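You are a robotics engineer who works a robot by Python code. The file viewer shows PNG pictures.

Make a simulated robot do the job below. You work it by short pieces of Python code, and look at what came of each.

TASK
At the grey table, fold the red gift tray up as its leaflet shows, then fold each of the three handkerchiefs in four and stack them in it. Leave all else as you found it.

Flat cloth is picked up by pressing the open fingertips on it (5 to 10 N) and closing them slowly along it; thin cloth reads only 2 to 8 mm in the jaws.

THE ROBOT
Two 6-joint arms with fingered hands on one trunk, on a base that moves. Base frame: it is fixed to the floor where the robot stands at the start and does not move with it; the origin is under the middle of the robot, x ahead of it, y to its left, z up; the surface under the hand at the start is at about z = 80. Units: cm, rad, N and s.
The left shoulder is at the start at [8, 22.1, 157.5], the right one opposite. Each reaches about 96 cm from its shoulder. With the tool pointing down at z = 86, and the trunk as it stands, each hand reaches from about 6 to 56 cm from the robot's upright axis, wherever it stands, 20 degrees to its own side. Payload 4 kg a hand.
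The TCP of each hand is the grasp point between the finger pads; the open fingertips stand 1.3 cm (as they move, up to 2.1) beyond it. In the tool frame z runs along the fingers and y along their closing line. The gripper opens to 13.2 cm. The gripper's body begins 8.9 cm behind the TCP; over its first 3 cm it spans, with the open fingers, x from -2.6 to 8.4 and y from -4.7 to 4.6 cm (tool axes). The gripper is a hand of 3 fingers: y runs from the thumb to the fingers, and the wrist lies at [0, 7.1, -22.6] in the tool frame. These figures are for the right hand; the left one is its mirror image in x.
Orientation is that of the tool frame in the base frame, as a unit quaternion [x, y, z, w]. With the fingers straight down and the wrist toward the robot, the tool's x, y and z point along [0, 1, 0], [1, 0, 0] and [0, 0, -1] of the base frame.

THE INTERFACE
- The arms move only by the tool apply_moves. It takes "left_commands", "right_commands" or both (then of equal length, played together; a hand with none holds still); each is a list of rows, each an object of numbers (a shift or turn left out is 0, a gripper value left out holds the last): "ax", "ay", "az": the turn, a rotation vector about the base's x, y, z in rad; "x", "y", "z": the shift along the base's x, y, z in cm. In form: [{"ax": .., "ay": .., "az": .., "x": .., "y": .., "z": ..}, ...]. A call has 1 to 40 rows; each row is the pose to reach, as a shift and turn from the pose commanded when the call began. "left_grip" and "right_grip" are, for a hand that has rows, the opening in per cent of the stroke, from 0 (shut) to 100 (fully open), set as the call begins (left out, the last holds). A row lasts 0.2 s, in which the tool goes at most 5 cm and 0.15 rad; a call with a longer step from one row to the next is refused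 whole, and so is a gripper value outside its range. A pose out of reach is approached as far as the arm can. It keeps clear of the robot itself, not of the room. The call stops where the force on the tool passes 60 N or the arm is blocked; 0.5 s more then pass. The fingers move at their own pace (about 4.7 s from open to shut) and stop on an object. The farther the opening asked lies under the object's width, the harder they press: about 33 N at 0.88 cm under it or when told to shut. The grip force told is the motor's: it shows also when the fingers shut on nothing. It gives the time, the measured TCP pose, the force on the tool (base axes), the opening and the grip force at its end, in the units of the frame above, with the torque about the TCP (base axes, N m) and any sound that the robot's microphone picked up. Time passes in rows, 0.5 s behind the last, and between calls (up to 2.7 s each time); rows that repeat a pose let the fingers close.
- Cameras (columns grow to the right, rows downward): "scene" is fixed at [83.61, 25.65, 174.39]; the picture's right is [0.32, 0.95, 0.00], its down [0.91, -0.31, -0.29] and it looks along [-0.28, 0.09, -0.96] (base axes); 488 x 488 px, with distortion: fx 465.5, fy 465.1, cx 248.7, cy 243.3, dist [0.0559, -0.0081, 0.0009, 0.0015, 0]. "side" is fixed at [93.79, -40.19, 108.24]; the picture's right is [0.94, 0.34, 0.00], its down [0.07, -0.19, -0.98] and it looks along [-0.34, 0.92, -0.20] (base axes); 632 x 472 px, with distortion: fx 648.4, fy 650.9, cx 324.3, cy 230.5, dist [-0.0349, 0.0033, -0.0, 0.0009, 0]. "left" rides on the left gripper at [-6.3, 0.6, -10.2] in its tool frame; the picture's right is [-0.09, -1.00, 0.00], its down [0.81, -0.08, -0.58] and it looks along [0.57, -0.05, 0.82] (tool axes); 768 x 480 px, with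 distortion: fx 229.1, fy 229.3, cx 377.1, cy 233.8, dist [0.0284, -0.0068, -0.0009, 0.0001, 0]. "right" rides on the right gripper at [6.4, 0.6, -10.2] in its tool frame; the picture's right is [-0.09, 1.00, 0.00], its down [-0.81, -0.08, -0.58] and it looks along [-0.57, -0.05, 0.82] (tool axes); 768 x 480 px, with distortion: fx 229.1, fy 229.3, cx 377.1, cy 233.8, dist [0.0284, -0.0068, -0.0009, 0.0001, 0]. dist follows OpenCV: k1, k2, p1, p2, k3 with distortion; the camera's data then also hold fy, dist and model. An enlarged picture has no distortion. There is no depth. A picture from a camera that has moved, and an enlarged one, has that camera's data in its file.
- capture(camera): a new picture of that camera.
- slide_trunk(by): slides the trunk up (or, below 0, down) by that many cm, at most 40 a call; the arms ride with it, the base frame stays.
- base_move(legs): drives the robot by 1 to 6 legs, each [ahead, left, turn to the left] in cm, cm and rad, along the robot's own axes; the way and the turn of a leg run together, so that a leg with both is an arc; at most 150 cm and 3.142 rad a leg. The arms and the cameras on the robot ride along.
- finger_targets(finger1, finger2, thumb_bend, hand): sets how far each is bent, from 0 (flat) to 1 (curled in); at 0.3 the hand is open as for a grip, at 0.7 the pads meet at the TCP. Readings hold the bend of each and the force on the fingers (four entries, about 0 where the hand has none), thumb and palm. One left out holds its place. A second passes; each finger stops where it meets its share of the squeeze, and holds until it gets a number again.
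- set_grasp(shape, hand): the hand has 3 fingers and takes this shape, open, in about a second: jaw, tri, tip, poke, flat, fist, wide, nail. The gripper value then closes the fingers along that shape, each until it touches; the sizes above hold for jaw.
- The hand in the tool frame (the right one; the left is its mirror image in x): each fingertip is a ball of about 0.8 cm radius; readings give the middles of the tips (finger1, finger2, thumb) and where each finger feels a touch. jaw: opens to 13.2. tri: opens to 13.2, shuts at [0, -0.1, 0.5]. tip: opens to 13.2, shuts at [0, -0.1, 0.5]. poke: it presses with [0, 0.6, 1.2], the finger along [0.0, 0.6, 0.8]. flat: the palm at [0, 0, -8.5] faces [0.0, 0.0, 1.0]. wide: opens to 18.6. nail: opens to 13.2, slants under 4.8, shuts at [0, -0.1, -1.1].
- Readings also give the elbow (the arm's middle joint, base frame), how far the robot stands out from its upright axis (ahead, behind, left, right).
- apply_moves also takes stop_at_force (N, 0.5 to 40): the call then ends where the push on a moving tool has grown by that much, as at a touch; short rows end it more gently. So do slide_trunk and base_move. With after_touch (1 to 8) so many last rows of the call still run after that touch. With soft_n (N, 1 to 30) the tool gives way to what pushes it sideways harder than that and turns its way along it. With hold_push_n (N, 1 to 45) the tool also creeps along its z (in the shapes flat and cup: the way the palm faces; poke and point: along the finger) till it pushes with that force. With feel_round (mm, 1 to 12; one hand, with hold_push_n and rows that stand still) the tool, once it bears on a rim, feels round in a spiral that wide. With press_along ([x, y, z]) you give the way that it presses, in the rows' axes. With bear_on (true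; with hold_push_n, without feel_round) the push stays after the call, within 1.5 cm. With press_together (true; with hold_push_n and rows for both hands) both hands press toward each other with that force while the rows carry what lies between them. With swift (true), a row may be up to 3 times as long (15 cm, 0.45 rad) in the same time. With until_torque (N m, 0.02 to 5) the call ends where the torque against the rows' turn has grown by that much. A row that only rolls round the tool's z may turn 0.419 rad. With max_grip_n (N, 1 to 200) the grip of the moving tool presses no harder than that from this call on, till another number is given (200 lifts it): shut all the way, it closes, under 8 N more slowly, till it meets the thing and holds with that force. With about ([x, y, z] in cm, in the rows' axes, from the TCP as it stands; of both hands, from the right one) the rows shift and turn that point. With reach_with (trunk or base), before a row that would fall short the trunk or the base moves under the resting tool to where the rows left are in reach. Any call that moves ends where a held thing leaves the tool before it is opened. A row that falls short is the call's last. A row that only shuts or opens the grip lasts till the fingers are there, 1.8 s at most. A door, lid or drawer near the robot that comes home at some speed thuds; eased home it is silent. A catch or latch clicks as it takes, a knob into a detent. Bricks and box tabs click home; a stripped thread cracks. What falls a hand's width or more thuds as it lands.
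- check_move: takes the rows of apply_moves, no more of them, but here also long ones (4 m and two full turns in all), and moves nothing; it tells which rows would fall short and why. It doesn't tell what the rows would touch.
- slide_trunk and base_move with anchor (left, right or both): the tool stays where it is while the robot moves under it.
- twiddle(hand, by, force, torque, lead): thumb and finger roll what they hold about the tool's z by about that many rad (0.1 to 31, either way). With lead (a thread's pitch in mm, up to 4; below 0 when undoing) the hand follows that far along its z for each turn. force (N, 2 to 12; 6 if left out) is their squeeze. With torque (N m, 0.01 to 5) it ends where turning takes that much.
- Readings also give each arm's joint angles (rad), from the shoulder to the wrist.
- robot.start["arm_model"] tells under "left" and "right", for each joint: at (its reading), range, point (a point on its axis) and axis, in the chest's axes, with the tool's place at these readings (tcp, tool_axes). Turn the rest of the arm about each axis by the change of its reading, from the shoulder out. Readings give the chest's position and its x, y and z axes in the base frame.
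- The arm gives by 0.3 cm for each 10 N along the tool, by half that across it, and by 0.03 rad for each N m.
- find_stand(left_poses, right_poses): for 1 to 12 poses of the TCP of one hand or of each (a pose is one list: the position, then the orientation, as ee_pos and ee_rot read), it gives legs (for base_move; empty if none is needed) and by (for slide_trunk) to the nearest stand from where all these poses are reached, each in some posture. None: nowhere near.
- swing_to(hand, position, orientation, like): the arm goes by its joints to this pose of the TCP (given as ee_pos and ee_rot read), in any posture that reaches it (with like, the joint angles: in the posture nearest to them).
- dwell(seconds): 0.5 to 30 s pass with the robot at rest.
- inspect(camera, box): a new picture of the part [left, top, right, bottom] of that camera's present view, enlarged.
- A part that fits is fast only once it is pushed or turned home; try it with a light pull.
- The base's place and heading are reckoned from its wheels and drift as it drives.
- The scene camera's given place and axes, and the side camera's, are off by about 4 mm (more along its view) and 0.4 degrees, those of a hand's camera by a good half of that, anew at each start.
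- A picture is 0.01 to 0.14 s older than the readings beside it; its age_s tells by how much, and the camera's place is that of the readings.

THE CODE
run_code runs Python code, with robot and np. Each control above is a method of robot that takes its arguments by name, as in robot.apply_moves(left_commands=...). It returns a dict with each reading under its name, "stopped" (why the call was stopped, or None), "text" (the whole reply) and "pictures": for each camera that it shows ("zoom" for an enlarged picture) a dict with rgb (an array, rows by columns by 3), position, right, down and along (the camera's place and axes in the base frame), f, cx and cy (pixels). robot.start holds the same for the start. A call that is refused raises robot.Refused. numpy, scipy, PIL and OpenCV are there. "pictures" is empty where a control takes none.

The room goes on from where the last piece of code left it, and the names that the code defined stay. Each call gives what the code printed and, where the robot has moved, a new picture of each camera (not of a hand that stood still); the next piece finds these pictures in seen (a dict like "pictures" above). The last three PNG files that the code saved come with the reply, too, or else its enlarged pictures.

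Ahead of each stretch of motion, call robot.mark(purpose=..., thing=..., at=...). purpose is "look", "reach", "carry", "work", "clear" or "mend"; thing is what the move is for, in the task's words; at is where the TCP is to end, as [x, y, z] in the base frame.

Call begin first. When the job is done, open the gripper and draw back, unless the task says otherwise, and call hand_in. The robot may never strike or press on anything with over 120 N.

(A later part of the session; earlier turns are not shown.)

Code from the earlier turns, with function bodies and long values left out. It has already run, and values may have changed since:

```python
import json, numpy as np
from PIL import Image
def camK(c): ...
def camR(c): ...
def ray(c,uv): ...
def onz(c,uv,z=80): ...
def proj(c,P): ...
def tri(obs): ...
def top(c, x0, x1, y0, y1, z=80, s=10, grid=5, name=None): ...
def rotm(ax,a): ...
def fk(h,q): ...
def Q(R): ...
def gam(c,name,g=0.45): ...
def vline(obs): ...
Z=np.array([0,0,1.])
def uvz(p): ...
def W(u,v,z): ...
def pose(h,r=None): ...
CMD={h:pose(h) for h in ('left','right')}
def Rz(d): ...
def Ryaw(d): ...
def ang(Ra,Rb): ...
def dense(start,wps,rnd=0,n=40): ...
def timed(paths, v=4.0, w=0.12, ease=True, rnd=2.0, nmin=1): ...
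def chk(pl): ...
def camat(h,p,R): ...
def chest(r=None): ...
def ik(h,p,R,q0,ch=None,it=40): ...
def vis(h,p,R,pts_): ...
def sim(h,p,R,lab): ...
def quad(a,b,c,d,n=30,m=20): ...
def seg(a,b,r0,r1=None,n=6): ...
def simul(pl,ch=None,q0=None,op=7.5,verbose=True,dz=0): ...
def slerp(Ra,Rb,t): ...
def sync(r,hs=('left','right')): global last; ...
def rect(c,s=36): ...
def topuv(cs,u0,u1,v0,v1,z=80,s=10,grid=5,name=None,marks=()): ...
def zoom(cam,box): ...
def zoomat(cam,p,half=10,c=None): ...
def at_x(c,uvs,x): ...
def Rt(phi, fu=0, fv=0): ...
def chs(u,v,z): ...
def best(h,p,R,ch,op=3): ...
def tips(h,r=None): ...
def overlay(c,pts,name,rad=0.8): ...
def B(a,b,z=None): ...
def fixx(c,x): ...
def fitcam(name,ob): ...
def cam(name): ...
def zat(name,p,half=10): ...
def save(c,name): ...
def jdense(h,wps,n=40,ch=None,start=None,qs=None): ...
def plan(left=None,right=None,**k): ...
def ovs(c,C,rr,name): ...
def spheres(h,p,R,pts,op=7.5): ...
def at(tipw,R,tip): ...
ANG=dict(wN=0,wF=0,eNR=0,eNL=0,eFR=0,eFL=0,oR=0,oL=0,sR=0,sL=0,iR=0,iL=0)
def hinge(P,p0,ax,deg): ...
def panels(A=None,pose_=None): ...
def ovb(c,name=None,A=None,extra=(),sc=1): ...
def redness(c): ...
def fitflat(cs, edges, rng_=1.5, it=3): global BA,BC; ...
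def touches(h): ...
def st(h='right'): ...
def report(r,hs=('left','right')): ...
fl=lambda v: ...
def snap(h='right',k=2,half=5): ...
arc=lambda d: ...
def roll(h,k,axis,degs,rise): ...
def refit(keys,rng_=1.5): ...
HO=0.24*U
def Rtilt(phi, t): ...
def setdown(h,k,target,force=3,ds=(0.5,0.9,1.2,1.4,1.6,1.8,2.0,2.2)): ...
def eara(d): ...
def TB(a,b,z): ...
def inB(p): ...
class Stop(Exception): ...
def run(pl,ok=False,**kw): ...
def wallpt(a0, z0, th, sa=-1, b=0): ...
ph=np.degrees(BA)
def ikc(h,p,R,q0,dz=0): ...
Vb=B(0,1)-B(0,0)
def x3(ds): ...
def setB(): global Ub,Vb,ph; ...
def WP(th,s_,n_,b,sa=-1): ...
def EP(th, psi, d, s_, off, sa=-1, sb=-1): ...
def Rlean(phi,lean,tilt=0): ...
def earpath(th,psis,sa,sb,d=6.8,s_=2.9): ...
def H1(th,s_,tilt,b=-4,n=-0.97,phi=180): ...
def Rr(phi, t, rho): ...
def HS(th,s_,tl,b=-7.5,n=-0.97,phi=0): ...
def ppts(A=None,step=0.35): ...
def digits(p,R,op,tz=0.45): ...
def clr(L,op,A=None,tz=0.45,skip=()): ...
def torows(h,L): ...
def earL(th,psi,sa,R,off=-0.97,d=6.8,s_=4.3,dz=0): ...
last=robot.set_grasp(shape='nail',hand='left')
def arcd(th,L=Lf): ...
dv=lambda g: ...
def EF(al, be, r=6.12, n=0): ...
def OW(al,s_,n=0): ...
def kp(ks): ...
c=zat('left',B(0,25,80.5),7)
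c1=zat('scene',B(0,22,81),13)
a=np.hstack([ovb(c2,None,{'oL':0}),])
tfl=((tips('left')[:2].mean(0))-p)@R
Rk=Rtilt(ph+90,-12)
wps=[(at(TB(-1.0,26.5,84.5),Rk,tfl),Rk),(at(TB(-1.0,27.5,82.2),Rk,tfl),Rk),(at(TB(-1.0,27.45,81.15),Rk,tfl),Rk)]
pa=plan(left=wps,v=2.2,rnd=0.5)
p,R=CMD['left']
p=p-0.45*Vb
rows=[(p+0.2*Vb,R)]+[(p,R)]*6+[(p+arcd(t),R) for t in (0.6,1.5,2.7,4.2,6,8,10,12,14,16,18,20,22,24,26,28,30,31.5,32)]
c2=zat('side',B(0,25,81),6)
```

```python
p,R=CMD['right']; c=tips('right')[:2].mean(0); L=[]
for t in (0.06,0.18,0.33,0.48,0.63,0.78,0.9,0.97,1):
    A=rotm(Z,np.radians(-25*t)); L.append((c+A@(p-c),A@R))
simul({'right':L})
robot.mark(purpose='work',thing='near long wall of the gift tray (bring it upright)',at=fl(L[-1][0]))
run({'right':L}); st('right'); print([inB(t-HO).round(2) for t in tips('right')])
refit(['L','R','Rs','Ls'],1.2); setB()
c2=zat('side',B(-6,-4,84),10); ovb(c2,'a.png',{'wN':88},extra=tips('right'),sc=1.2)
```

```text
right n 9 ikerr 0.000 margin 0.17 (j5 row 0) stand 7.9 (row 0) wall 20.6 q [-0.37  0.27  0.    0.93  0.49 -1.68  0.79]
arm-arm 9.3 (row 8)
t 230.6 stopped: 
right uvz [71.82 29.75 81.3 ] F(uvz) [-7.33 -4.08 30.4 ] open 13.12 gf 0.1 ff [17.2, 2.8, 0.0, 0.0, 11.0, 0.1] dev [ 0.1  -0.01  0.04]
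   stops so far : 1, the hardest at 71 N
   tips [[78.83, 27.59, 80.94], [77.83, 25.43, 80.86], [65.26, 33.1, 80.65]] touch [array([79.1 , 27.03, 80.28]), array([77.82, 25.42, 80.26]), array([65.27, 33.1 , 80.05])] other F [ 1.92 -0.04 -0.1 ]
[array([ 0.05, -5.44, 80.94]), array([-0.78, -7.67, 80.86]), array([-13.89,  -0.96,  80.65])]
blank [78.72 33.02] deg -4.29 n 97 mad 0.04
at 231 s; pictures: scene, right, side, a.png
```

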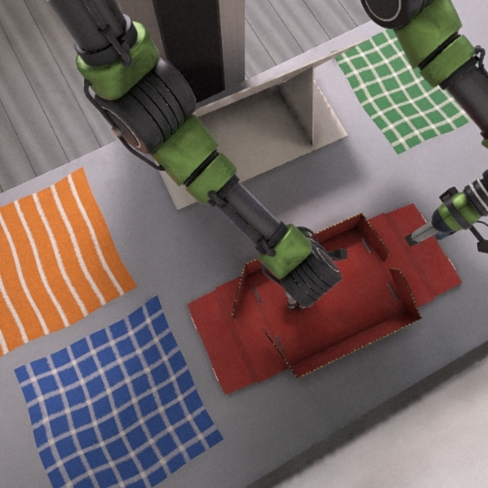

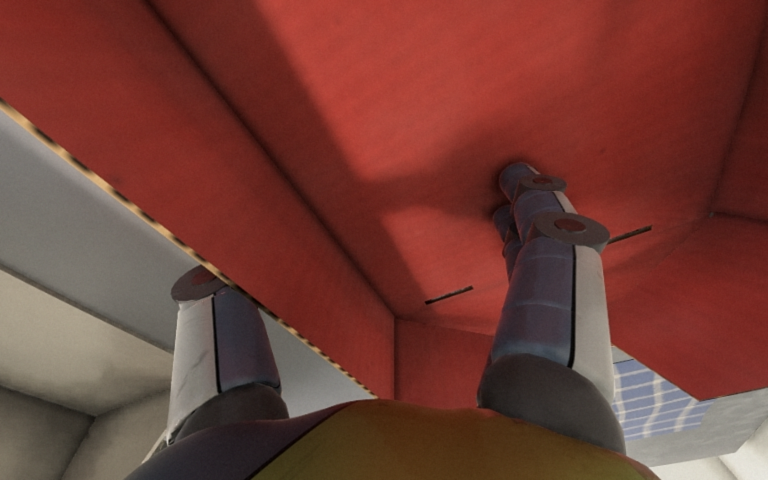

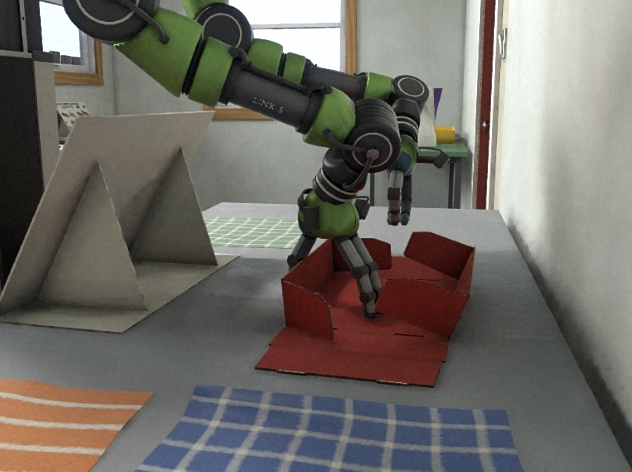

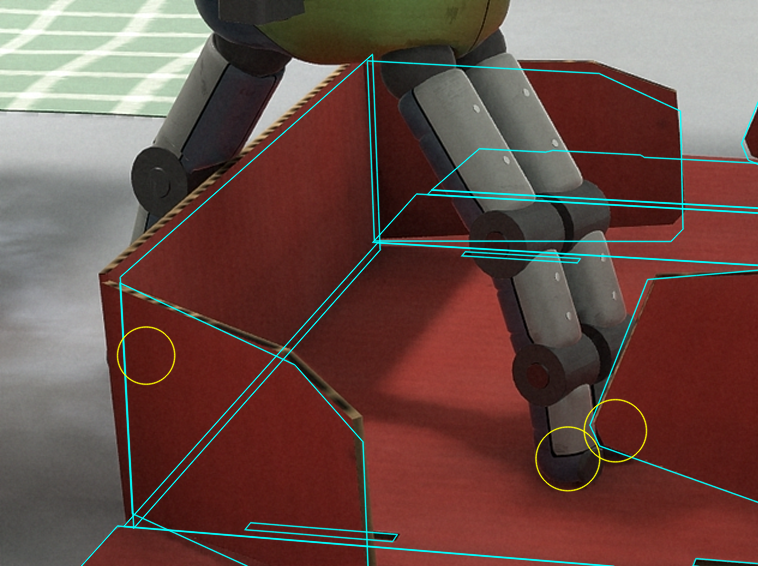

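```python
ANG.update(wN=85)
robot.mark(purpose='mend',thing='left end flap of the gift tray',at=fl(CMD['left'][0]))
last=robot.finger_targets(finger1=0.5,hand='left'); print(last['left_bend'],last['left_fingertips'],last['left_opening'],last['left_shape'],last['right_contact_force'])
c2=zat('left',tips('left').mean(0),8); Image.fromarray(c2['rgb']).save('a.png')
```

```text
[0.5, 0.64, 0.48] [[-1.23, 4.12, 0.5], [1.21, 2.55, -1.08], [0.02, -2.56, -1.22]] 5.55 fingers [-5.4, -4.1, 28.1]
at 232 s; pictures: scene, left, side, a.png
```

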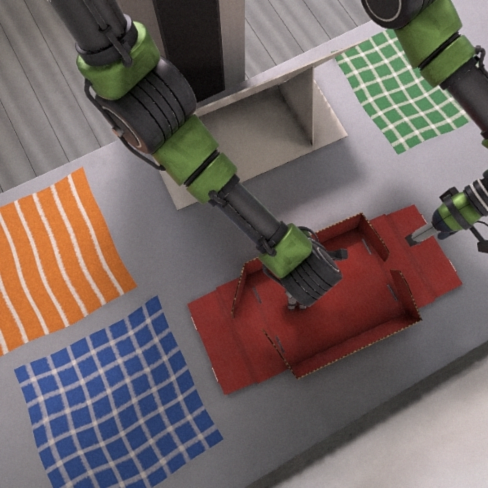

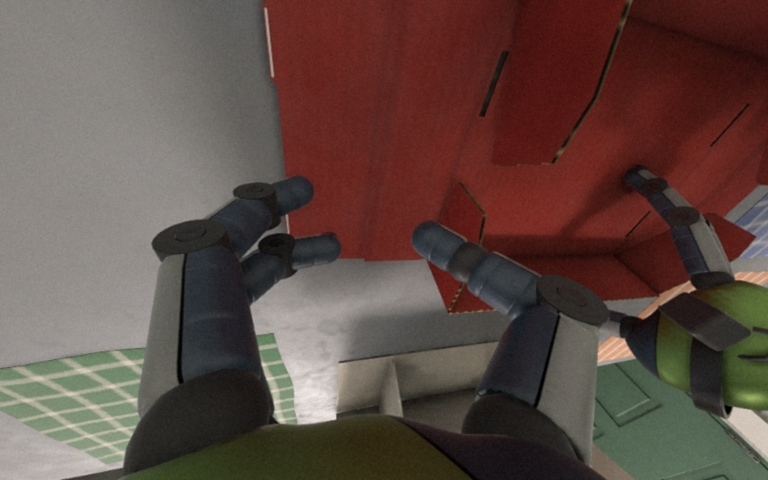

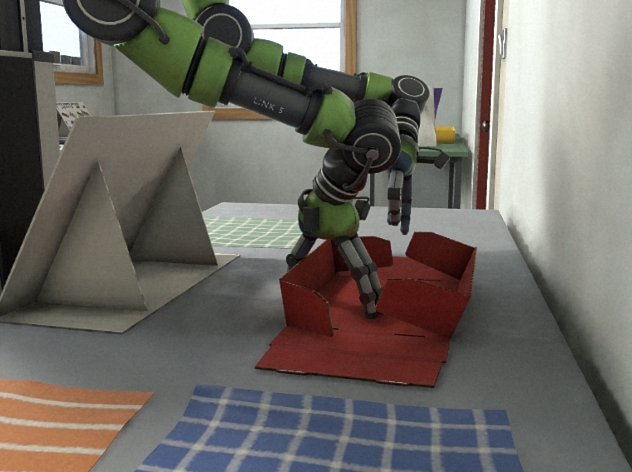

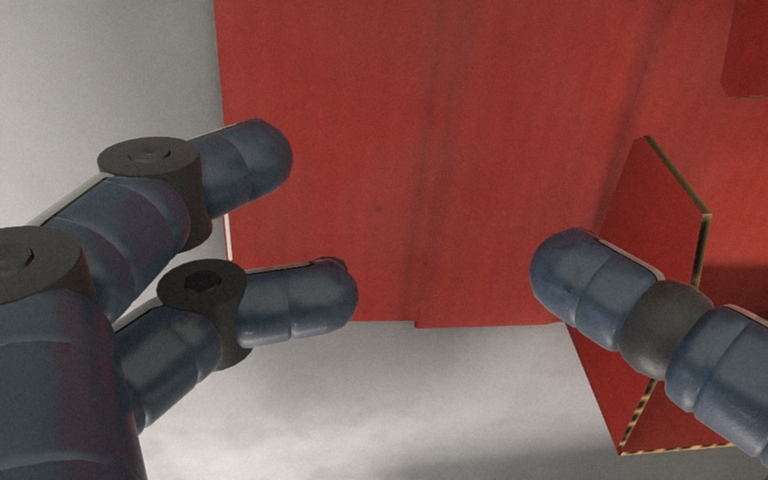

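```python
CMD['left']=pose('left'); tfl=np.array([0,2.52,-1.07])
Rk=Rtilt(ph+94,-12)
wps=[(at(TB(-0.6,26.8,84.5),Rk,tfl),Rk),(at(TB(-0.6,27.5,82.4),Rk,tfl),Rk),(at(TB(-0.6,27.5,81.5),Rk,tfl),Rk)]
pa=plan(left=wps,v=1.2,rnd=0.5); simul(pa,op=2.6); print(len(pa['left']))
robot.mark(purpose='reach',thing='left end flap of the gift tray',at=fl(pa['left'][-1][0]))
run(pa,left_grip=26); print(last['left_shape'],last['left_fingertips'],[inB(t-HO).round(2) for t in tips('left')],last['right_contact_force'])
```

```text
left n 8 ikerr 0.000 margin 0.38 (j5 row 0) stand 7.2 (row 0) wall 13.6 q [ 0.31  0.39  0.    0.68  0.85 -1.45  1.02]
arm-arm 12.7 (row 0)
8
t 234.2 stopped: 
left uvz [80.55 57.8  80.97] F(uvz) [ 1.64 -0.5   0.3 ] open 3.43 gf 0.0 ff [0.0, 0.1, 0.0, 0.1, 0.0, 0.1] dev [ 0.06 -0.01  0.04]
   stops so far : 1, the hardest at 71 N
nail [[-1.2, 2.5, -1.09], [1.21, 2.55, -1.08], [0.02, -2.56, -1.22]] [array([ 0.41, 27.58, 81.56]), array([-1.99, 27.37, 81.55]), array([-0.27, 22.54, 82.65])] [-4.5, -4.0, 28.5]
at 234 s; pictures: scene, left, side
```

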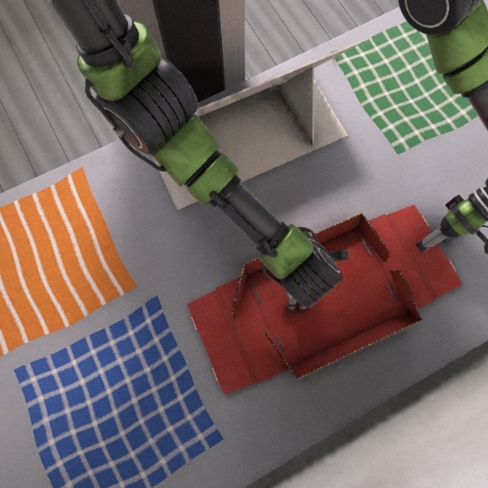

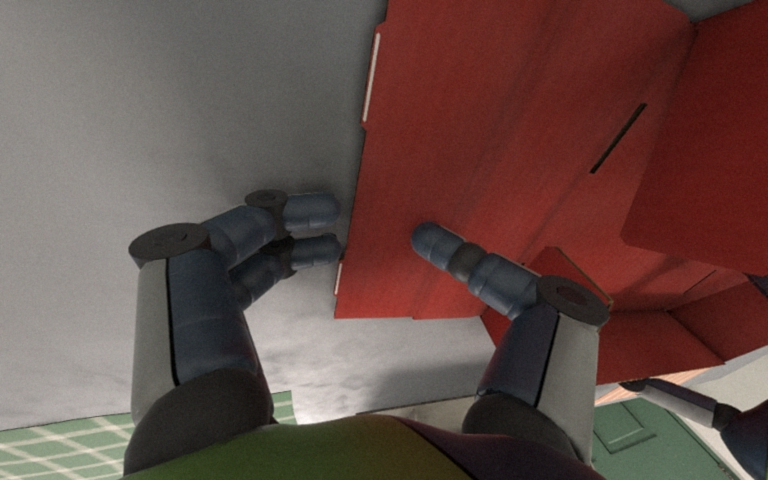

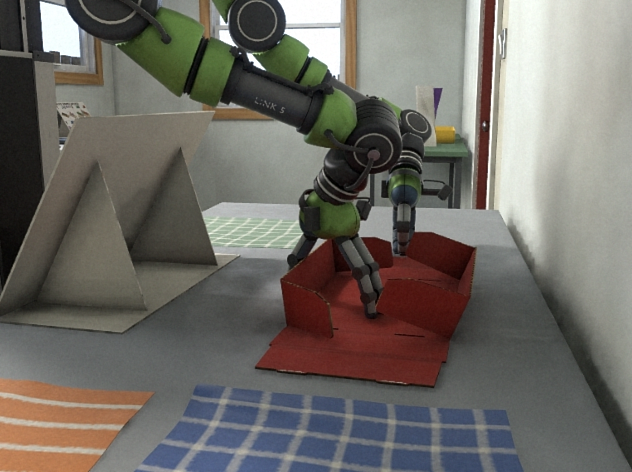

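```python
p,R=CMD['left']
run({'left':[(p-0.5*Z,R),(p-0.8*Z,R),(p-0.8*Z-0.25*Vb,R),(p-0.8*Z-0.5*Vb,R)]}); print([inB(t-HO).round(2) for t in tips('left')])
p,R=CMD['left']
robot.mark(purpose='work',thing='left end flap of the gift tray (lift its edge)',at=fl(p+arcd(11)))
rows=[(p,R)]*4+[(p+arcd(t),R) for t in (0.7,1.8,3.2,4.8,6.5,8.2,9.7,10.7,11.2)]
run({'left':rows},hold_push_n=8.5,press_along=fl(-Vb)); st('left'); print([inB(t-HO).round(2) for t in tips('left')])
c=zat('left',tips('left')[:2].mean(0),5); Image.fromarray(c['rgb']).save('a.png')
```

```text
t 235.9 stopped: 
left uvz [80.54 57.34 80.17] F(uvz) [1.73 0.61 3.5 ] open 3.43 gf 0.1 ff [1.7, 1.2, 0.0, 0.0, 0.0, 0.1] dev [0.08 0.03 0.04]
   stops so far : 1, the hardest at 71 N
[array([ 0.43, 27.13, 80.76]), array([-1.97, 26.92, 80.75]), array([-0.25, 22.08, 81.85])]
t 239.2 stopped: 
left uvz [80.48 56.63 82.74] F(uvz) [3.1  6.56 1.1 ] open 3.42 gf 0.0 ff [0.0, 8.5, 0.1, 0.1, 0.1, 0.1] dev [0. 0. 0.]
   stops so far : 1, the hardest at 71 N
   tips [[81.6, 59.33, 83.34], [79.23, 59.38, 83.47], [80.53, 54.35, 84.42]] touch [None, array([79.11, 58.66, 82.94]), None] other F [-6.57 -3.81 29.4 ]
[array([ 0.42, 26.41, 83.34]), array([-1.94, 26.29, 83.47]), array([-0.27, 21.37, 84.42])]
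at 239 s; pictures: scene, left, side, a.png
```

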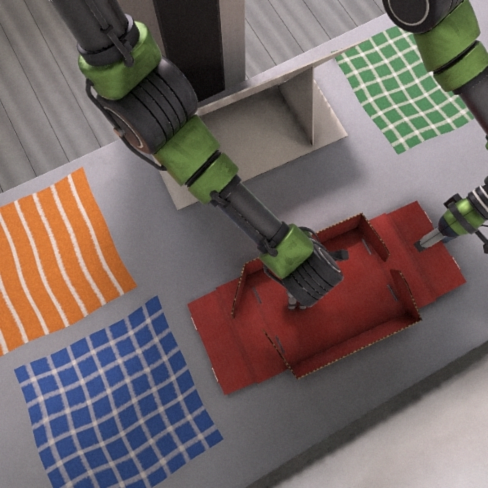

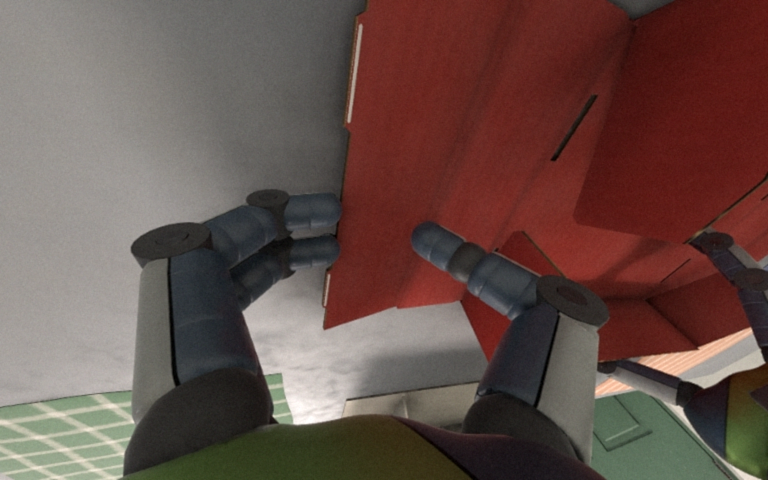

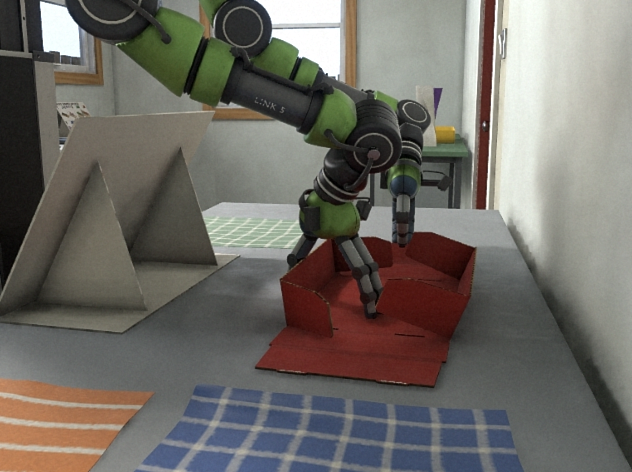

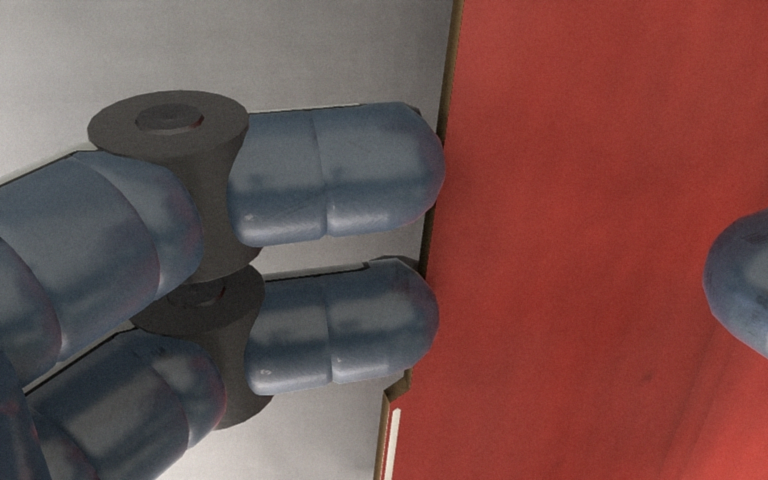

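```python
def ft(h,**k):
    global last
    last=robot.finger_targets(hand=h,**k); print('ft',k,last['stopped'],last[h+'_bend'],last[h+'_finger forces'],'F',uvz(last[h+'_contact_force']),[inB(t-HO).round(2).tolist() for t in tips(h)],touches(h))
ft('left',finger1=0.5)
if last['left_finger forces'][1]>2.5:
    ft('left',finger1=0.65)
c=zat('left',tips('left')[:2].mean(0),5); Image.fromarray(c['rgb']).save('a.png')
```

```text
ft {'finger1': 0.5} None [0.51, 0.64, 0.48] [0.1, 10.0, 0.1, 0.0, 0.1, 0.0] F [2.65 7.45 1.2 ] [[0.28, 27.57, 81.41], [-1.99, 26.22, 83.34], [-0.27, 21.41, 84.43]] [None, array([79.08, 58.71, 82.98]), None]
ft {'finger1': 0.65} None [0.66, 0.66, 0.48] [2.3, 8.6, 0.0, 0.0, 0.0, 0.0] F [2.43 8.51 1.9 ] [[0.48, 25.22, 81.98], [-1.9, 26.14, 83.53], [-0.25, 21.46, 84.44]] [array([81.52, 58.48, 82.92]), array([79.14, 58.52, 83.13]), None]
at 242 s; pictures: scene, left, side, a.png
```

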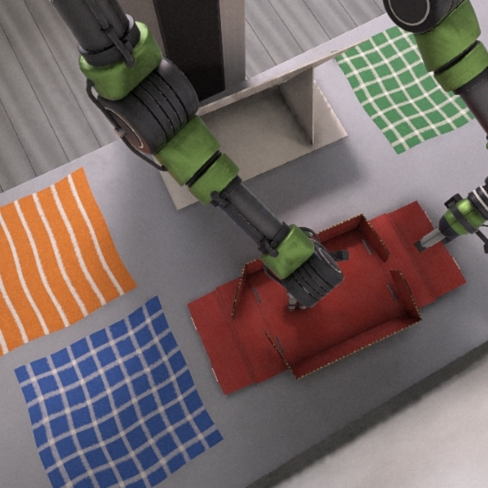

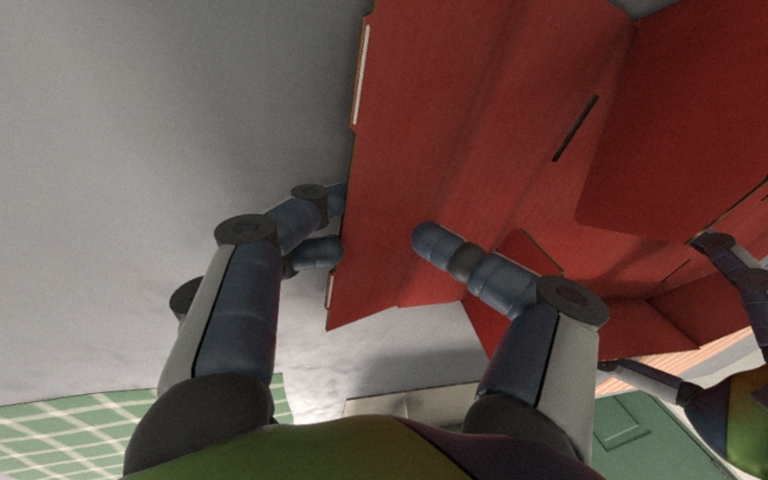

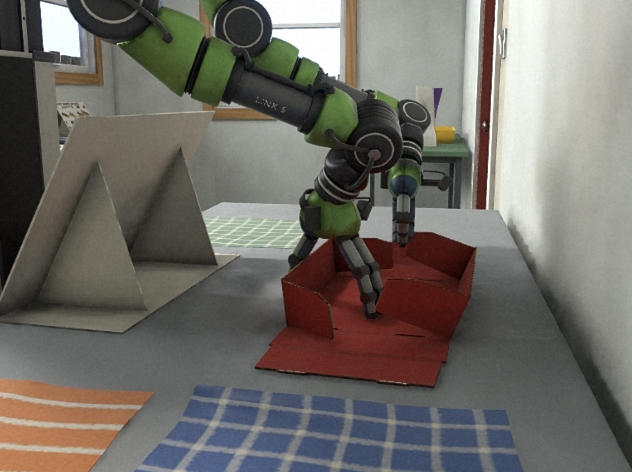

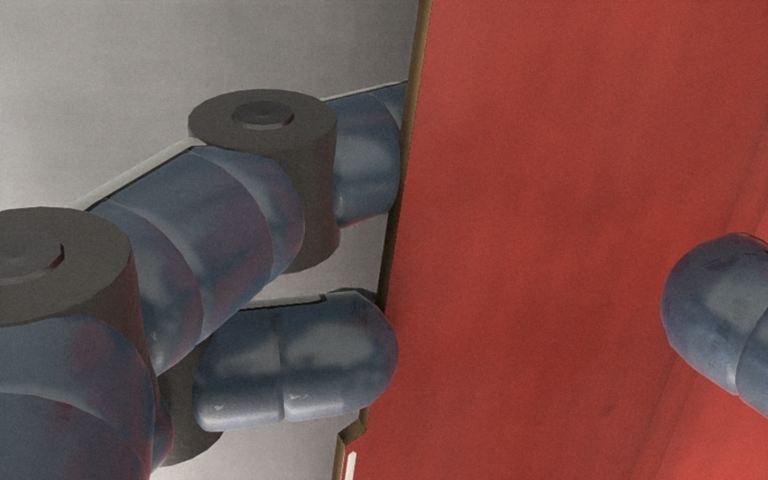

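```python
ft('left',finger2=0.5)
refit(['R','Rs'],1.2); setB(); print([inB(t-HO).round(2).tolist() for t in tips('left')], inB(W(*touches('left')[0])-HO))
ovb(cam('left'),'a.png',{'oL':9,'sL':4,'iL':4},extra=tips('left'),sc=1.6)
```

```text
ft {'finger2': 0.5} None [0.69, 0.5, 0.48] [0.7, 0.1, 0.0, 0.1, 0.0, 0.0] F [ 1.87 -0.33 -0.6 ] [[0.57, 24.48, 82.19], [-2.18, 27.41, 81.95], [-0.29, 21.04, 84.33]] [array([81.46, 58.52, 83.41]), None, None]
blank [78.94 32.9 ] deg -4.77 n 51 mad 0.01
[[0.13, 24.59, 82.19], [-2.63, 27.5, 81.95], [-0.7, 21.15, 84.33]] [-0.09 25.7  83.41]
at 244 s; pictures: scene, left, side, a.png
```

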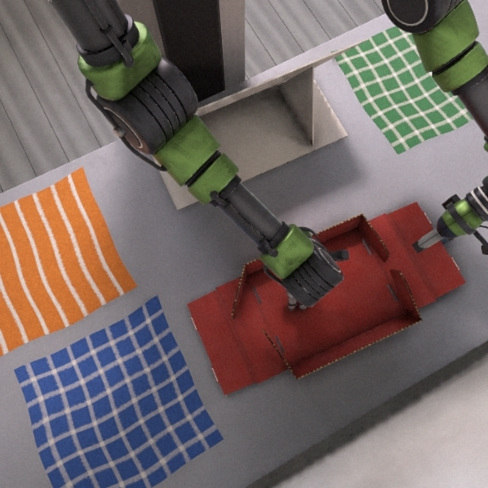

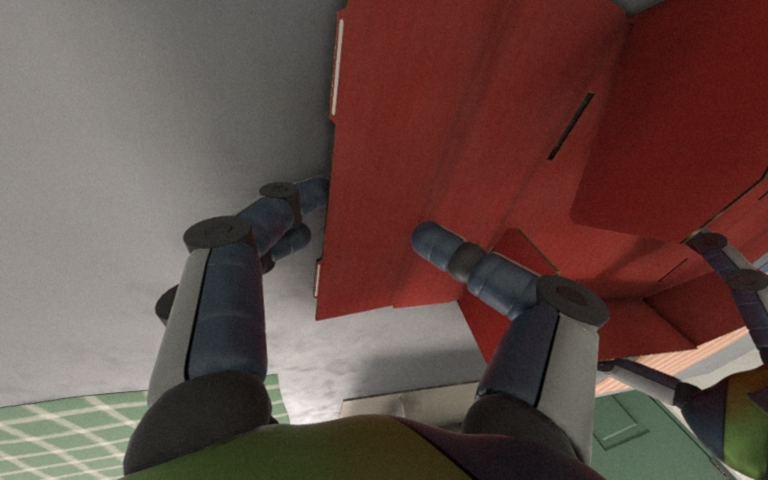

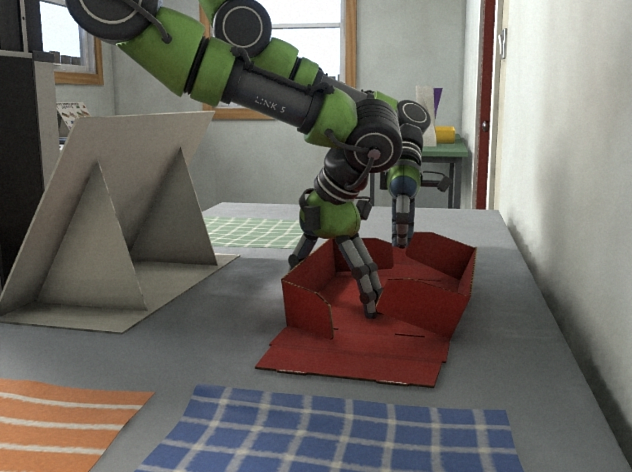

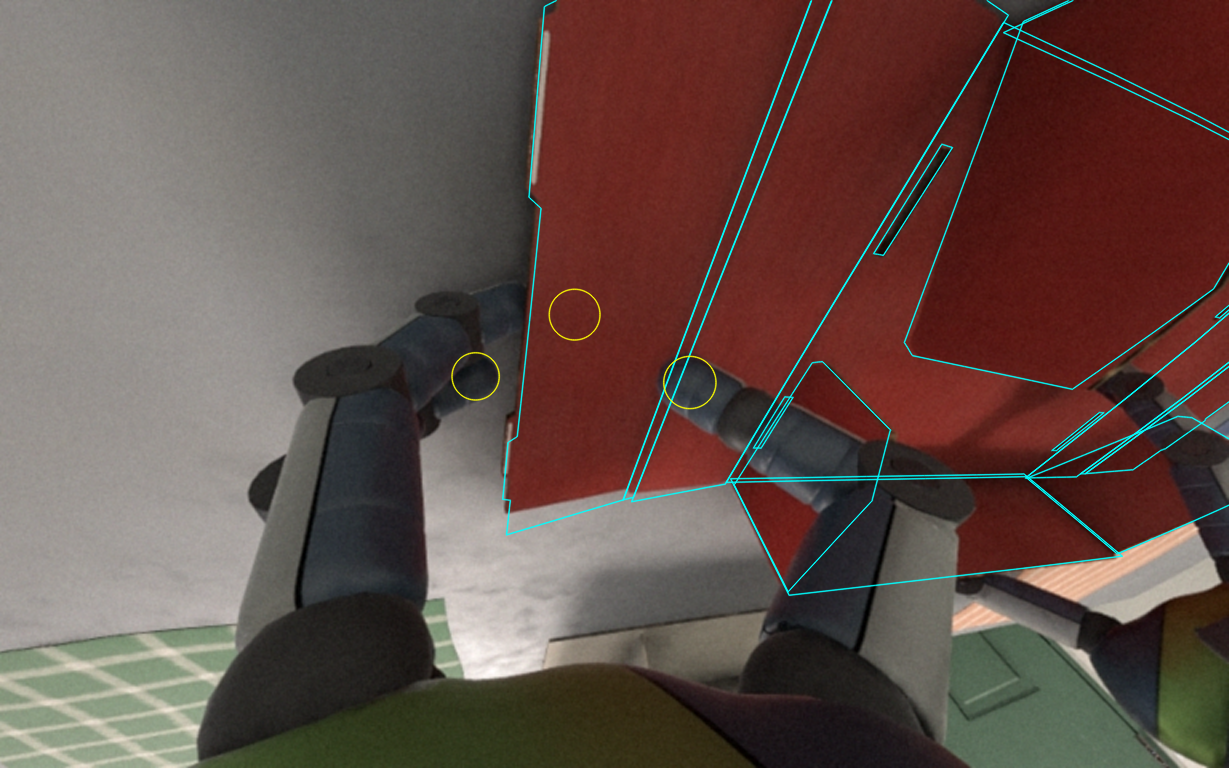

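```python
CMD['left']=pose('left'); p,R=CMD['left']; f1=(tips('left')[0]-p)@R; print(f1)
def XP(xz,a=0.3,sb=1): return TB(a,sb*(13.4+xz[0]),xz[1])
ks=[(22,12),(35,15),(50,16),(65,17),(78,17),(87,18),(89,30)]
wps=[(at(XP(EF(al,be,4.6,0.95)),R,f1),R) for al,be in ks]
print([EF(al,be,4.6,0.95).round(2) for al,be in ks])
pa=plan(left=wps,v=1.3,rnd=0.3); simul(pa,op=3)
robot.mark(purpose='work',thing='left end wall of the gift tray (raise it)',at=fl(pa['left'][-1][0]))
run(pa); st('left')
A={'oL':89,'sL':15,'iL':15}
ovb(cam('left'),'a.png',A,extra=tips('left'),sc=1.5)
c1=zat('scene',B(0,12,86),14); ovb(c1,'b.png',A,extra=tips('left'),sc=1.2)
```

```text
[-1.21  1.11  0.25]
[array([10.76, 84.6 ]), array([ 9.33, 87.11]), array([ 7.14, 89.34]), array([ 4.43, 90.9 ]), array([ 1.9 , 91.63]), array([-0.01, 91.78]), array([-1.44, 91.56])]
left n 16 ikerr 0.000 margin 0.39 (j5 row 7) stand 5.6 (row 15) wall 13.7 q [-0.    0.13  0.    1.4   0.89 -1.51  1.57]
arm-arm 3.5 (row 15)
t 247.9 stopped: 
left uvz [79.29 43.77 92.07] F(uvz) [1.97 2.49 0.8 ] open 3.13 gf 1.5 ff [2.7, 0.0, 0.0, 0.0, 0.0, 0.0] dev [-0.01  0.07  0.05]
   stops so far : 1, the hardest at 71 N
   tips [[80.44, 45.16, 91.08], [77.94, 47.99, 91.38], [79.35, 41.49, 93.75]] touch [array([80.39, 44.5 , 90.98]), None, None] other F [-5.09 -2.34 29.4 ]
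at 248 s; pictures: scene, left, side, a.png, b.png
```

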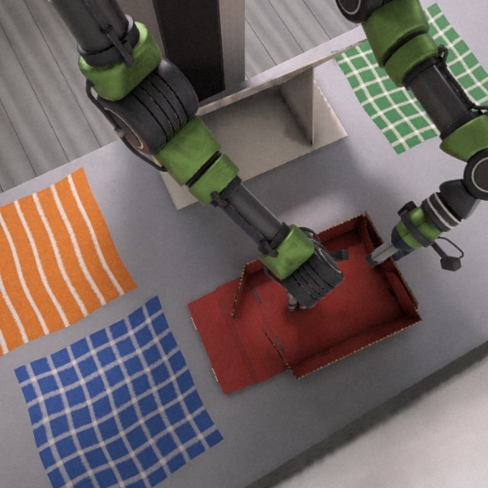

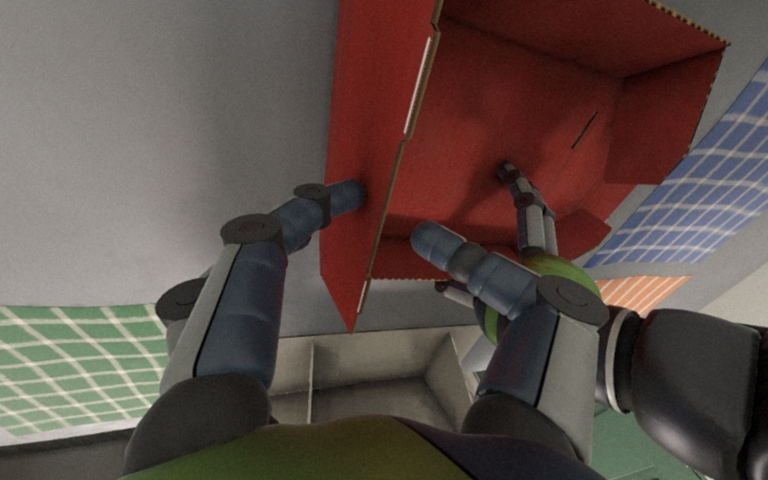

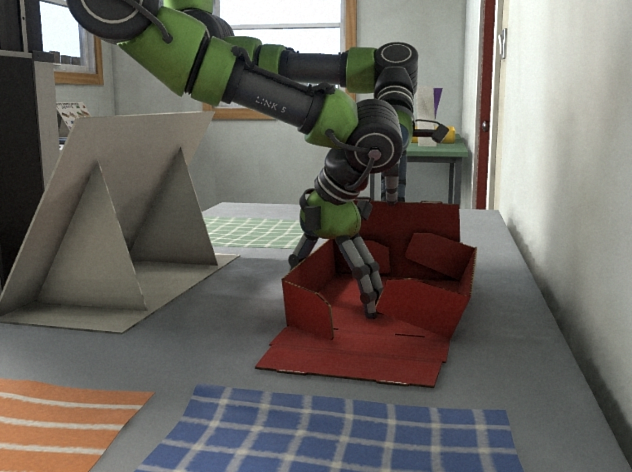

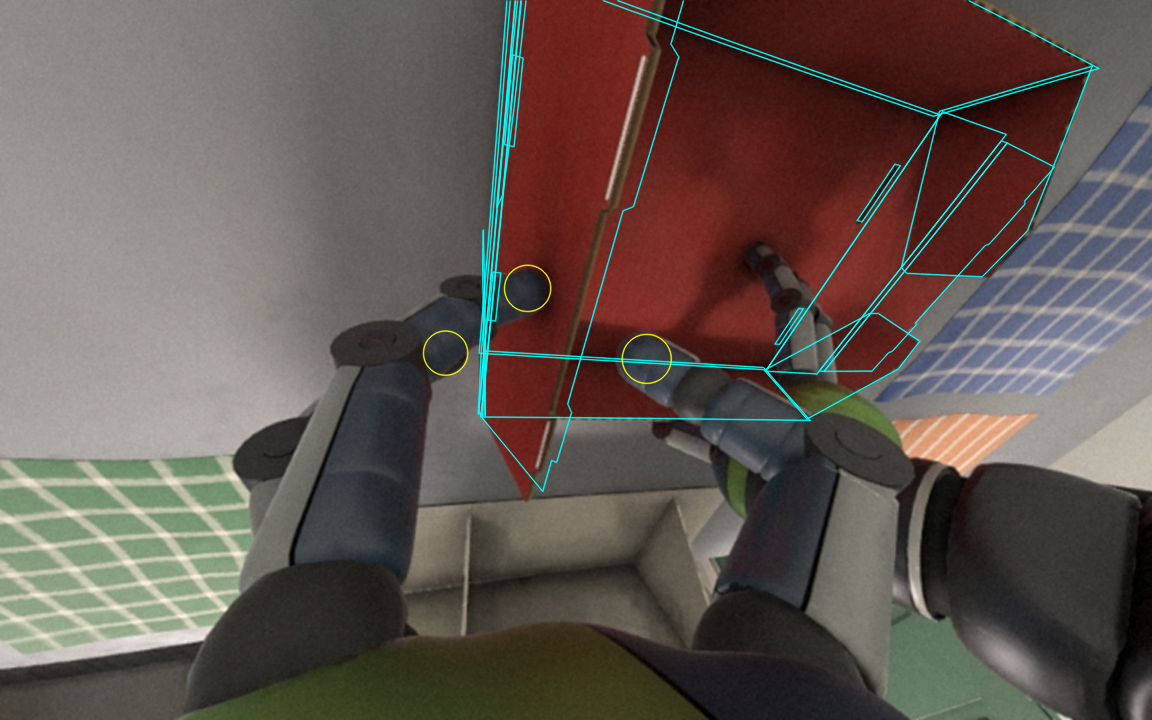

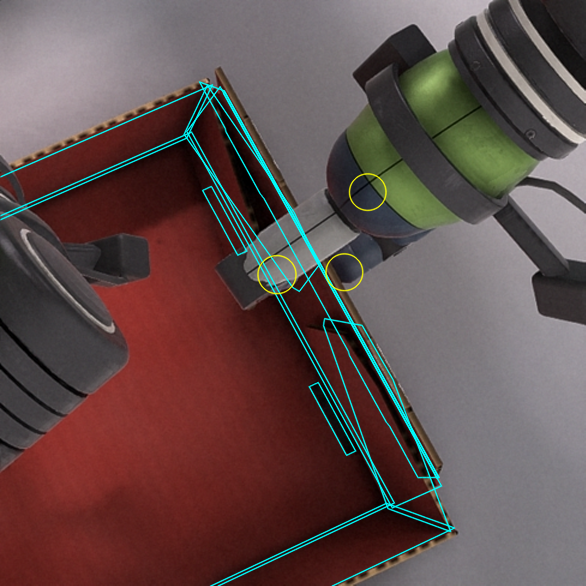

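```python
c2=zat('side',B(0,13,86),12); ovb(c2,'a.png',{'oL':91,'sL':10,'iL':10})
CMD['left']=pose('left'); p0,R0=CMD['left']
Dy=2.9; tth2=np.array([0,-Dy,0.42]); tf2=np.array([0,Dy,0.53]); AW=1.0
def RL(t,h='left'): return Rtilt(ph+(90 if h=='left' else -90),-t)
def byT(xz,t,a=AW,h='left'): R=RL(t,h); return (at(XP(xz,a,1 if h=='left' else -1),R,tth2),R)
def byF(xz,t,a=AW,h='left'): R=RL(t,h); return (at(XP(xz,a,1 if h=='left' else -1),R,tf2),R)
f1=(tips('left')[0]-p0)@R0
back=[(at(XP((4,92.0)),R0,f1),R0),(at(XP((9.5,91.8)),R0,f1),R0),(at(XP((13,92.0)),RL(18),f1),RL(18))]
pa=plan(left=back,v=2.2,rnd=0.7); simul(pa,op=3)
for nm,(p,R) in (('pre',byT((11.5,91.5),28)),('eng',byT((10.6,88.4),28)),('90',byT(EF(88,17,4.6,.95),28)),('f1',byF((1,86.6),28)),('f2',byF((1,85.3),26)),('f3',byF((1,84.6),14)),('f4',byF((1,84),0))):
    o=simul({'left':[(p,R)]},op=3,verbose=False); print(nm,ikc('left',p,R,last['left_joint angles']),'arm-arm %.1f'%o['dm'],inB(p+R@tth2-HO).round(2),inB(p+R@tf2-HO).round(2))
```

```text
left n 9 ikerr 0.000 margin 0.17 (j5 row 8) stand 5.6 (row 0) wall 13.4 q [ 0.35  0.27  0.    1.2   0.93 -1.84  1.27]
arm-arm 4.3 (row 0)
pre e0.000 j4 0.69 mg 0.18(j5) cl 15.4 arm-arm 20.0 [ 0.76 24.88 91.5 ] [ 0.57 29.99 88.77]
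eng e0.000 j4 0.39 mg 0.30(j5) cl 19.1 arm-arm 19.4 [ 0.76 23.98 88.4 ] [ 0.57 29.09 85.67]
90 e0.000 j4 1.01 mg 0.30(j5) cl 9.1 arm-arm 8.9 [ 0.76 13.26 91.78] [ 0.57 18.37 89.05]
f1 e0.000 j4 0.92 mg 0.41(j5) cl 8.9 arm-arm 5.9 [ 0.95  9.27 89.33] [ 0.76 14.38 86.6 ]
f2 e0.000 j4 0.87 mg 0.45(j5) cl 9.2 arm-arm 6.0 [ 0.95  9.17 87.85] [ 0.76 14.38 85.3 ]
f3 e0.000 j4 1.00 mg 0.56(j5) cl 8.1 arm-arm 5.1 [ 0.96  8.76 86.01] [ 0.76 14.38 84.6 ]
f4 e0.000 j4 1.05 mg 0.66(j5) cl 7.8 arm-arm 4.2 [ 0.97  8.58 84.01] [ 0.76 14.38 84.  ]
at 248 s; pictures: a.png
```

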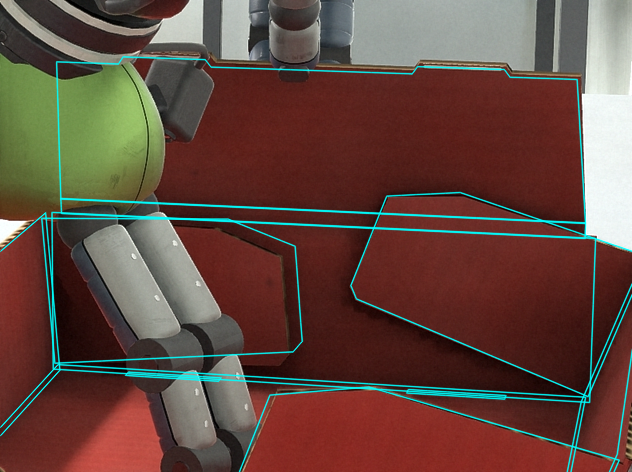

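```python
AW=0.0
robot.mark(purpose='reach',thing='left inner wall of the gift tray',at=fl(byT((11.5,91.5),24,0)[0]))
run(pa); st('left')
last=robot.set_grasp(shape='jaw',hand='left'); report(last)
for al in (38,45):
    ovb(cam('left'),'a%d.png'%al,{'oL':al,'sL':1,'iL':1},extra=tips('left'),sc=1.3)
c2=zat('side',B(0,20,86),12); ovb(c2,'b.png',{'oL':45,'sL':1,'iL':1})
```

```text
t 250.6 stopped: 
left uvz [80.4  57.92 93.13] F(uvz) [ 2.16 -0.99  0.  ] open 2.82 gf 0.1 ff [0.0, 0.0, 0.1, 0.0, 0.0, 0.0] dev [-0.01 -0.09 -0.  ]
   stops so far : 1, the hardest at 71 N
   tips [[81.6, 58.81, 92.19], [79.39, 61.65, 91.44], [80.28, 55.84, 95.05]] touch [] other F [-5.02 -1.95 29.8 ]
t 251.5 stopped: 
left uvz [80.39 57.99 93.14] F(uvz) [ 2.2  -1.31  0.2 ] open 13.11 gf 0.1 ff [0.1, 0.0, 0.0, 0.0, 0.1, 0.0] dev [-0.03 -0.01  0.01]
right uvz [71.96 29.83 81.24] F(uvz) [-5.23 -2.01 29.4 ] open 13.01 gf 0.1 ff [5.9, 13.6, 0.1, 0.1, 10.4, 0.1] dev [ 0.23  0.08 -0.02]
   stops so far : 1, the hardest at 71 N
at 251 s; pictures: scene, left, side, a38.png, a45.png, b.png
```

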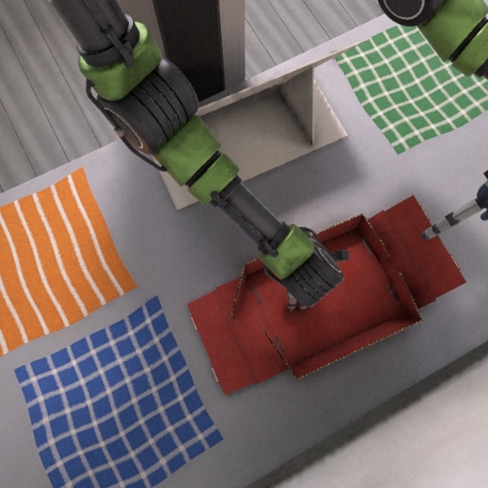

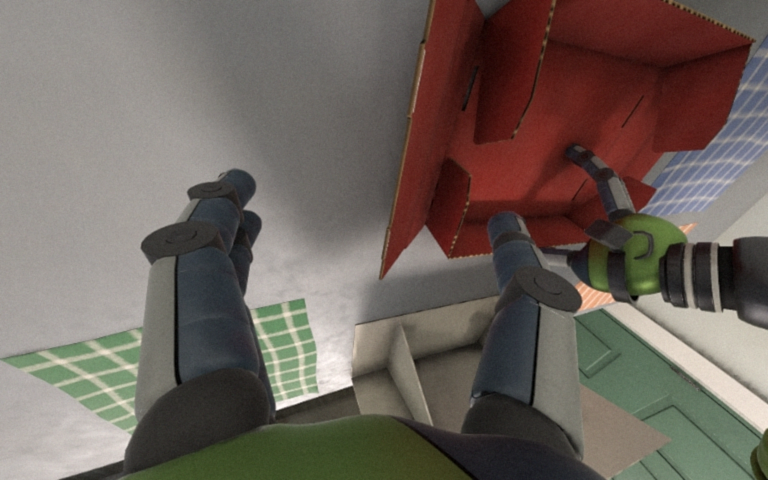

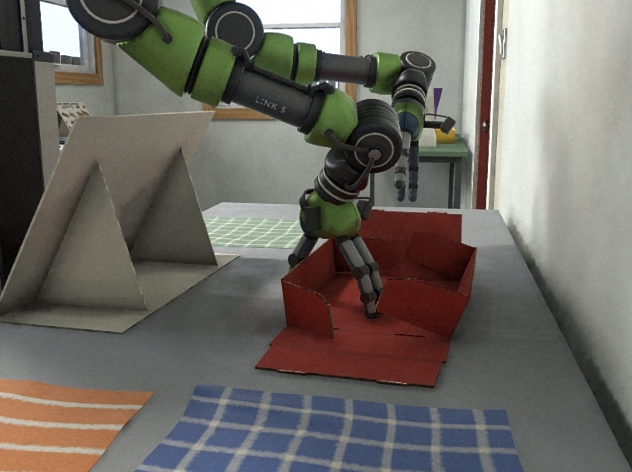

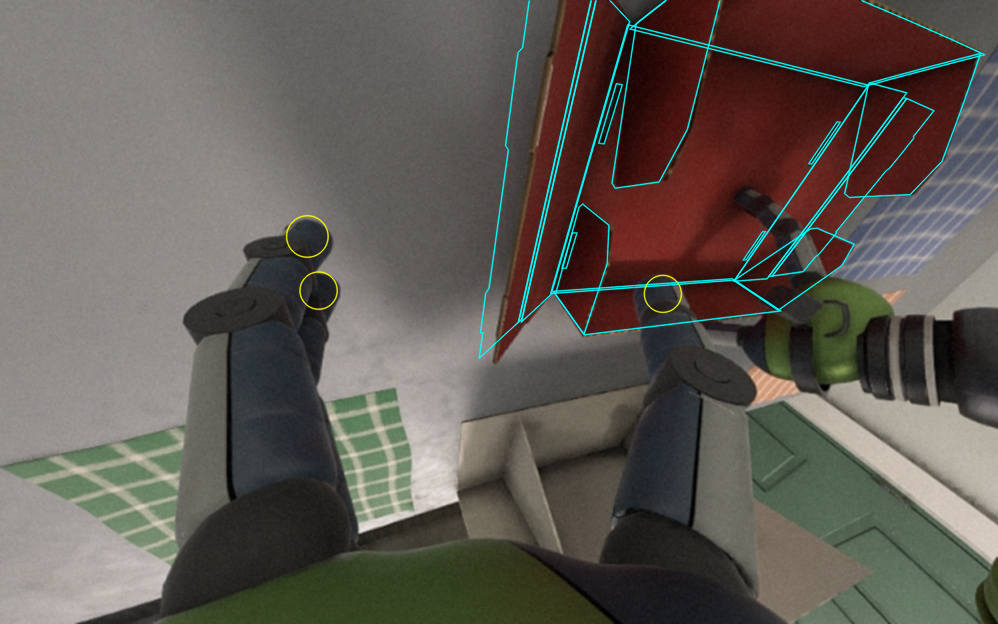

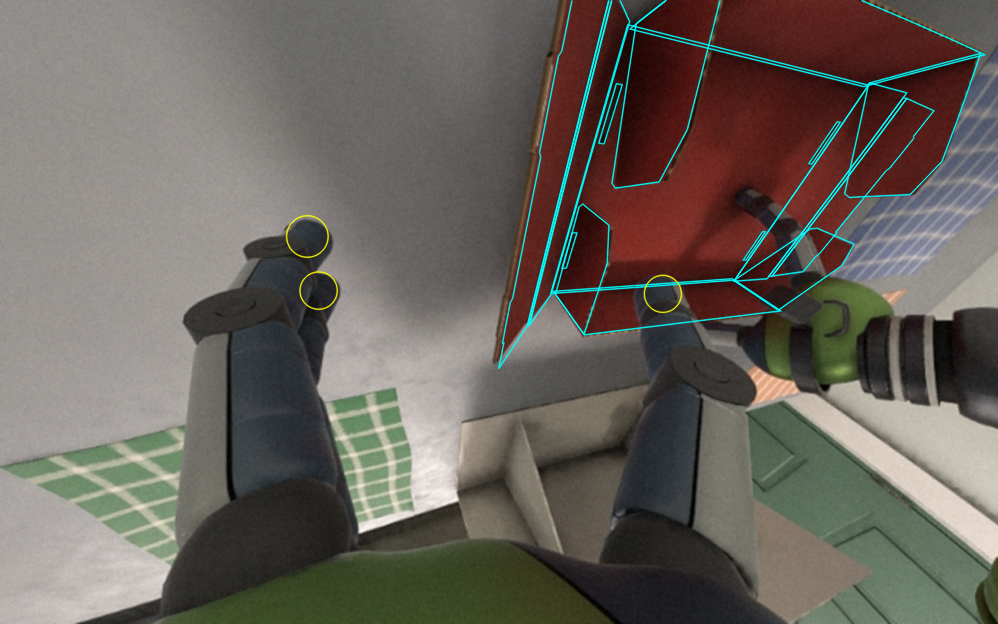

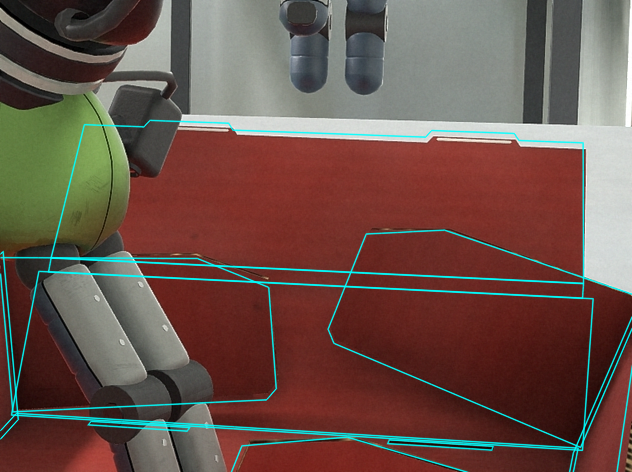

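```python
CMD['left']=pose('left')
pa=plan(left=[byT((11.8,92.0),23,0),byT((11.4,88.6),24,0)],v=0.6,w=0.02,rnd=0.5); simul(pa,op=4); print(len(pa['left']))
keep=CMD['left']; CMD['left']=pa['left'][-1]
ks=[byT((10.35,88.45),24,0)]+[byT(EF(al,be)+(1.0,-d),24,0) for al,be,d in ((55,5,0.9),(66,10,1.2))]+[byT(EF(al,be,r,1.0),t,0) for al,be,r,t in ((78,14,4.6,25),(88,18,4.6,26),(90.5,35,4.6,27),(90.5,52,4.5,28))]+[byF((1.15,86.9),28,0)]
pb=plan(left=ks,v=1.2,rnd=0.3); simul(pb,op=3); CMD['left']=keep
print(chk({'left':pa['left']+pb['left']})['text'][:120])
run(pa,left_grip=32); print(last['left_fingertips'],[inB(t-HO).round(2).tolist() for t in tips('left')])
assert abs(last['left_opening']-4.2)<0.4
robot.mark(purpose='work',thing='left inner wall of the gift tray (roll it over)',at=fl(pb['left'][-1][0]))
run(pb); st('left'); print([inB(t-HO).round(2).tolist() for t in tips('left')])
A={'oL':90.5,'sL':32,'iL':32}
ovb(cam('left'),'a.png',A,extra=tips('left'),sc=1.5)
c2=zat('side',B(0,12,85),12); ovb(c2,'b.png',A,sc=1.3)
```

```text
left n 14 ikerr 0.000 margin 0.16 (j5 row 4) stand 8.9 (row 0) wall 12.4 q [ 0.43  0.47  0.    0.69  0.94 -1.76  0.99]
arm-arm 16.4 (row 0)
14
left n 16 ikerr 0.000 margin 0.23 (j5 row 3) stand 7.6 (row 13) wall 12.4 q [ 0.15  0.27  0.    0.99  1.13 -1.61  1.22]
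arm-arm 5.5 (row 15)
every row is in reach
left fingertips at the last pose, as now bent (base frame): [[71.5, 64.6, 84.9], [69.1, 64.4, 84.8
t 255.0 stopped: 
left uvz [81.43 60.42 87.79] F(uvz) [ 2.21 -0.7   0.6 ] open 4.31 gf 0.1 ff [0.1, 0.1, 0.0, 0.0, 0.0, 0.1] dev [ 0.05 -0.02 -0.06]
   stops so far : 1, the hardest at 71 N
[[-1.17, 2.94, 0.51], [1.23, 2.89, 0.5], [0.0, -3.01, 0.37]] [[0.8, 30.14, 86.18], [-1.6, 30.02, 86.21], [-0.19, 24.68, 88.61]]
t 258.6 stopped: 
left uvz [80.28 45.1  88.75] F(uvz) [2.41 2.72 3.2 ] open 4.25 gf 0.0 ff [0.1, 0.1, 0.0, 0.1, 4.0, 0.0] dev [0.   0.04 0.06]
   stops so far : 1, the hardest at 71 N
   tips [[81.57, 47.43, 86.96], [79.17, 47.51, 87.0], [80.15, 42.19, 89.7]] touch [None, None, array([79.55, 41.44, 88.92])] other F [-5.54 -1.45 28.8 ]
[[0.93, 14.66, 86.96], [-1.46, 14.54, 87.0], [-0.04, 9.32, 89.7]]
at 259 s; pictures: scene, left, side, a.png, b.png
```

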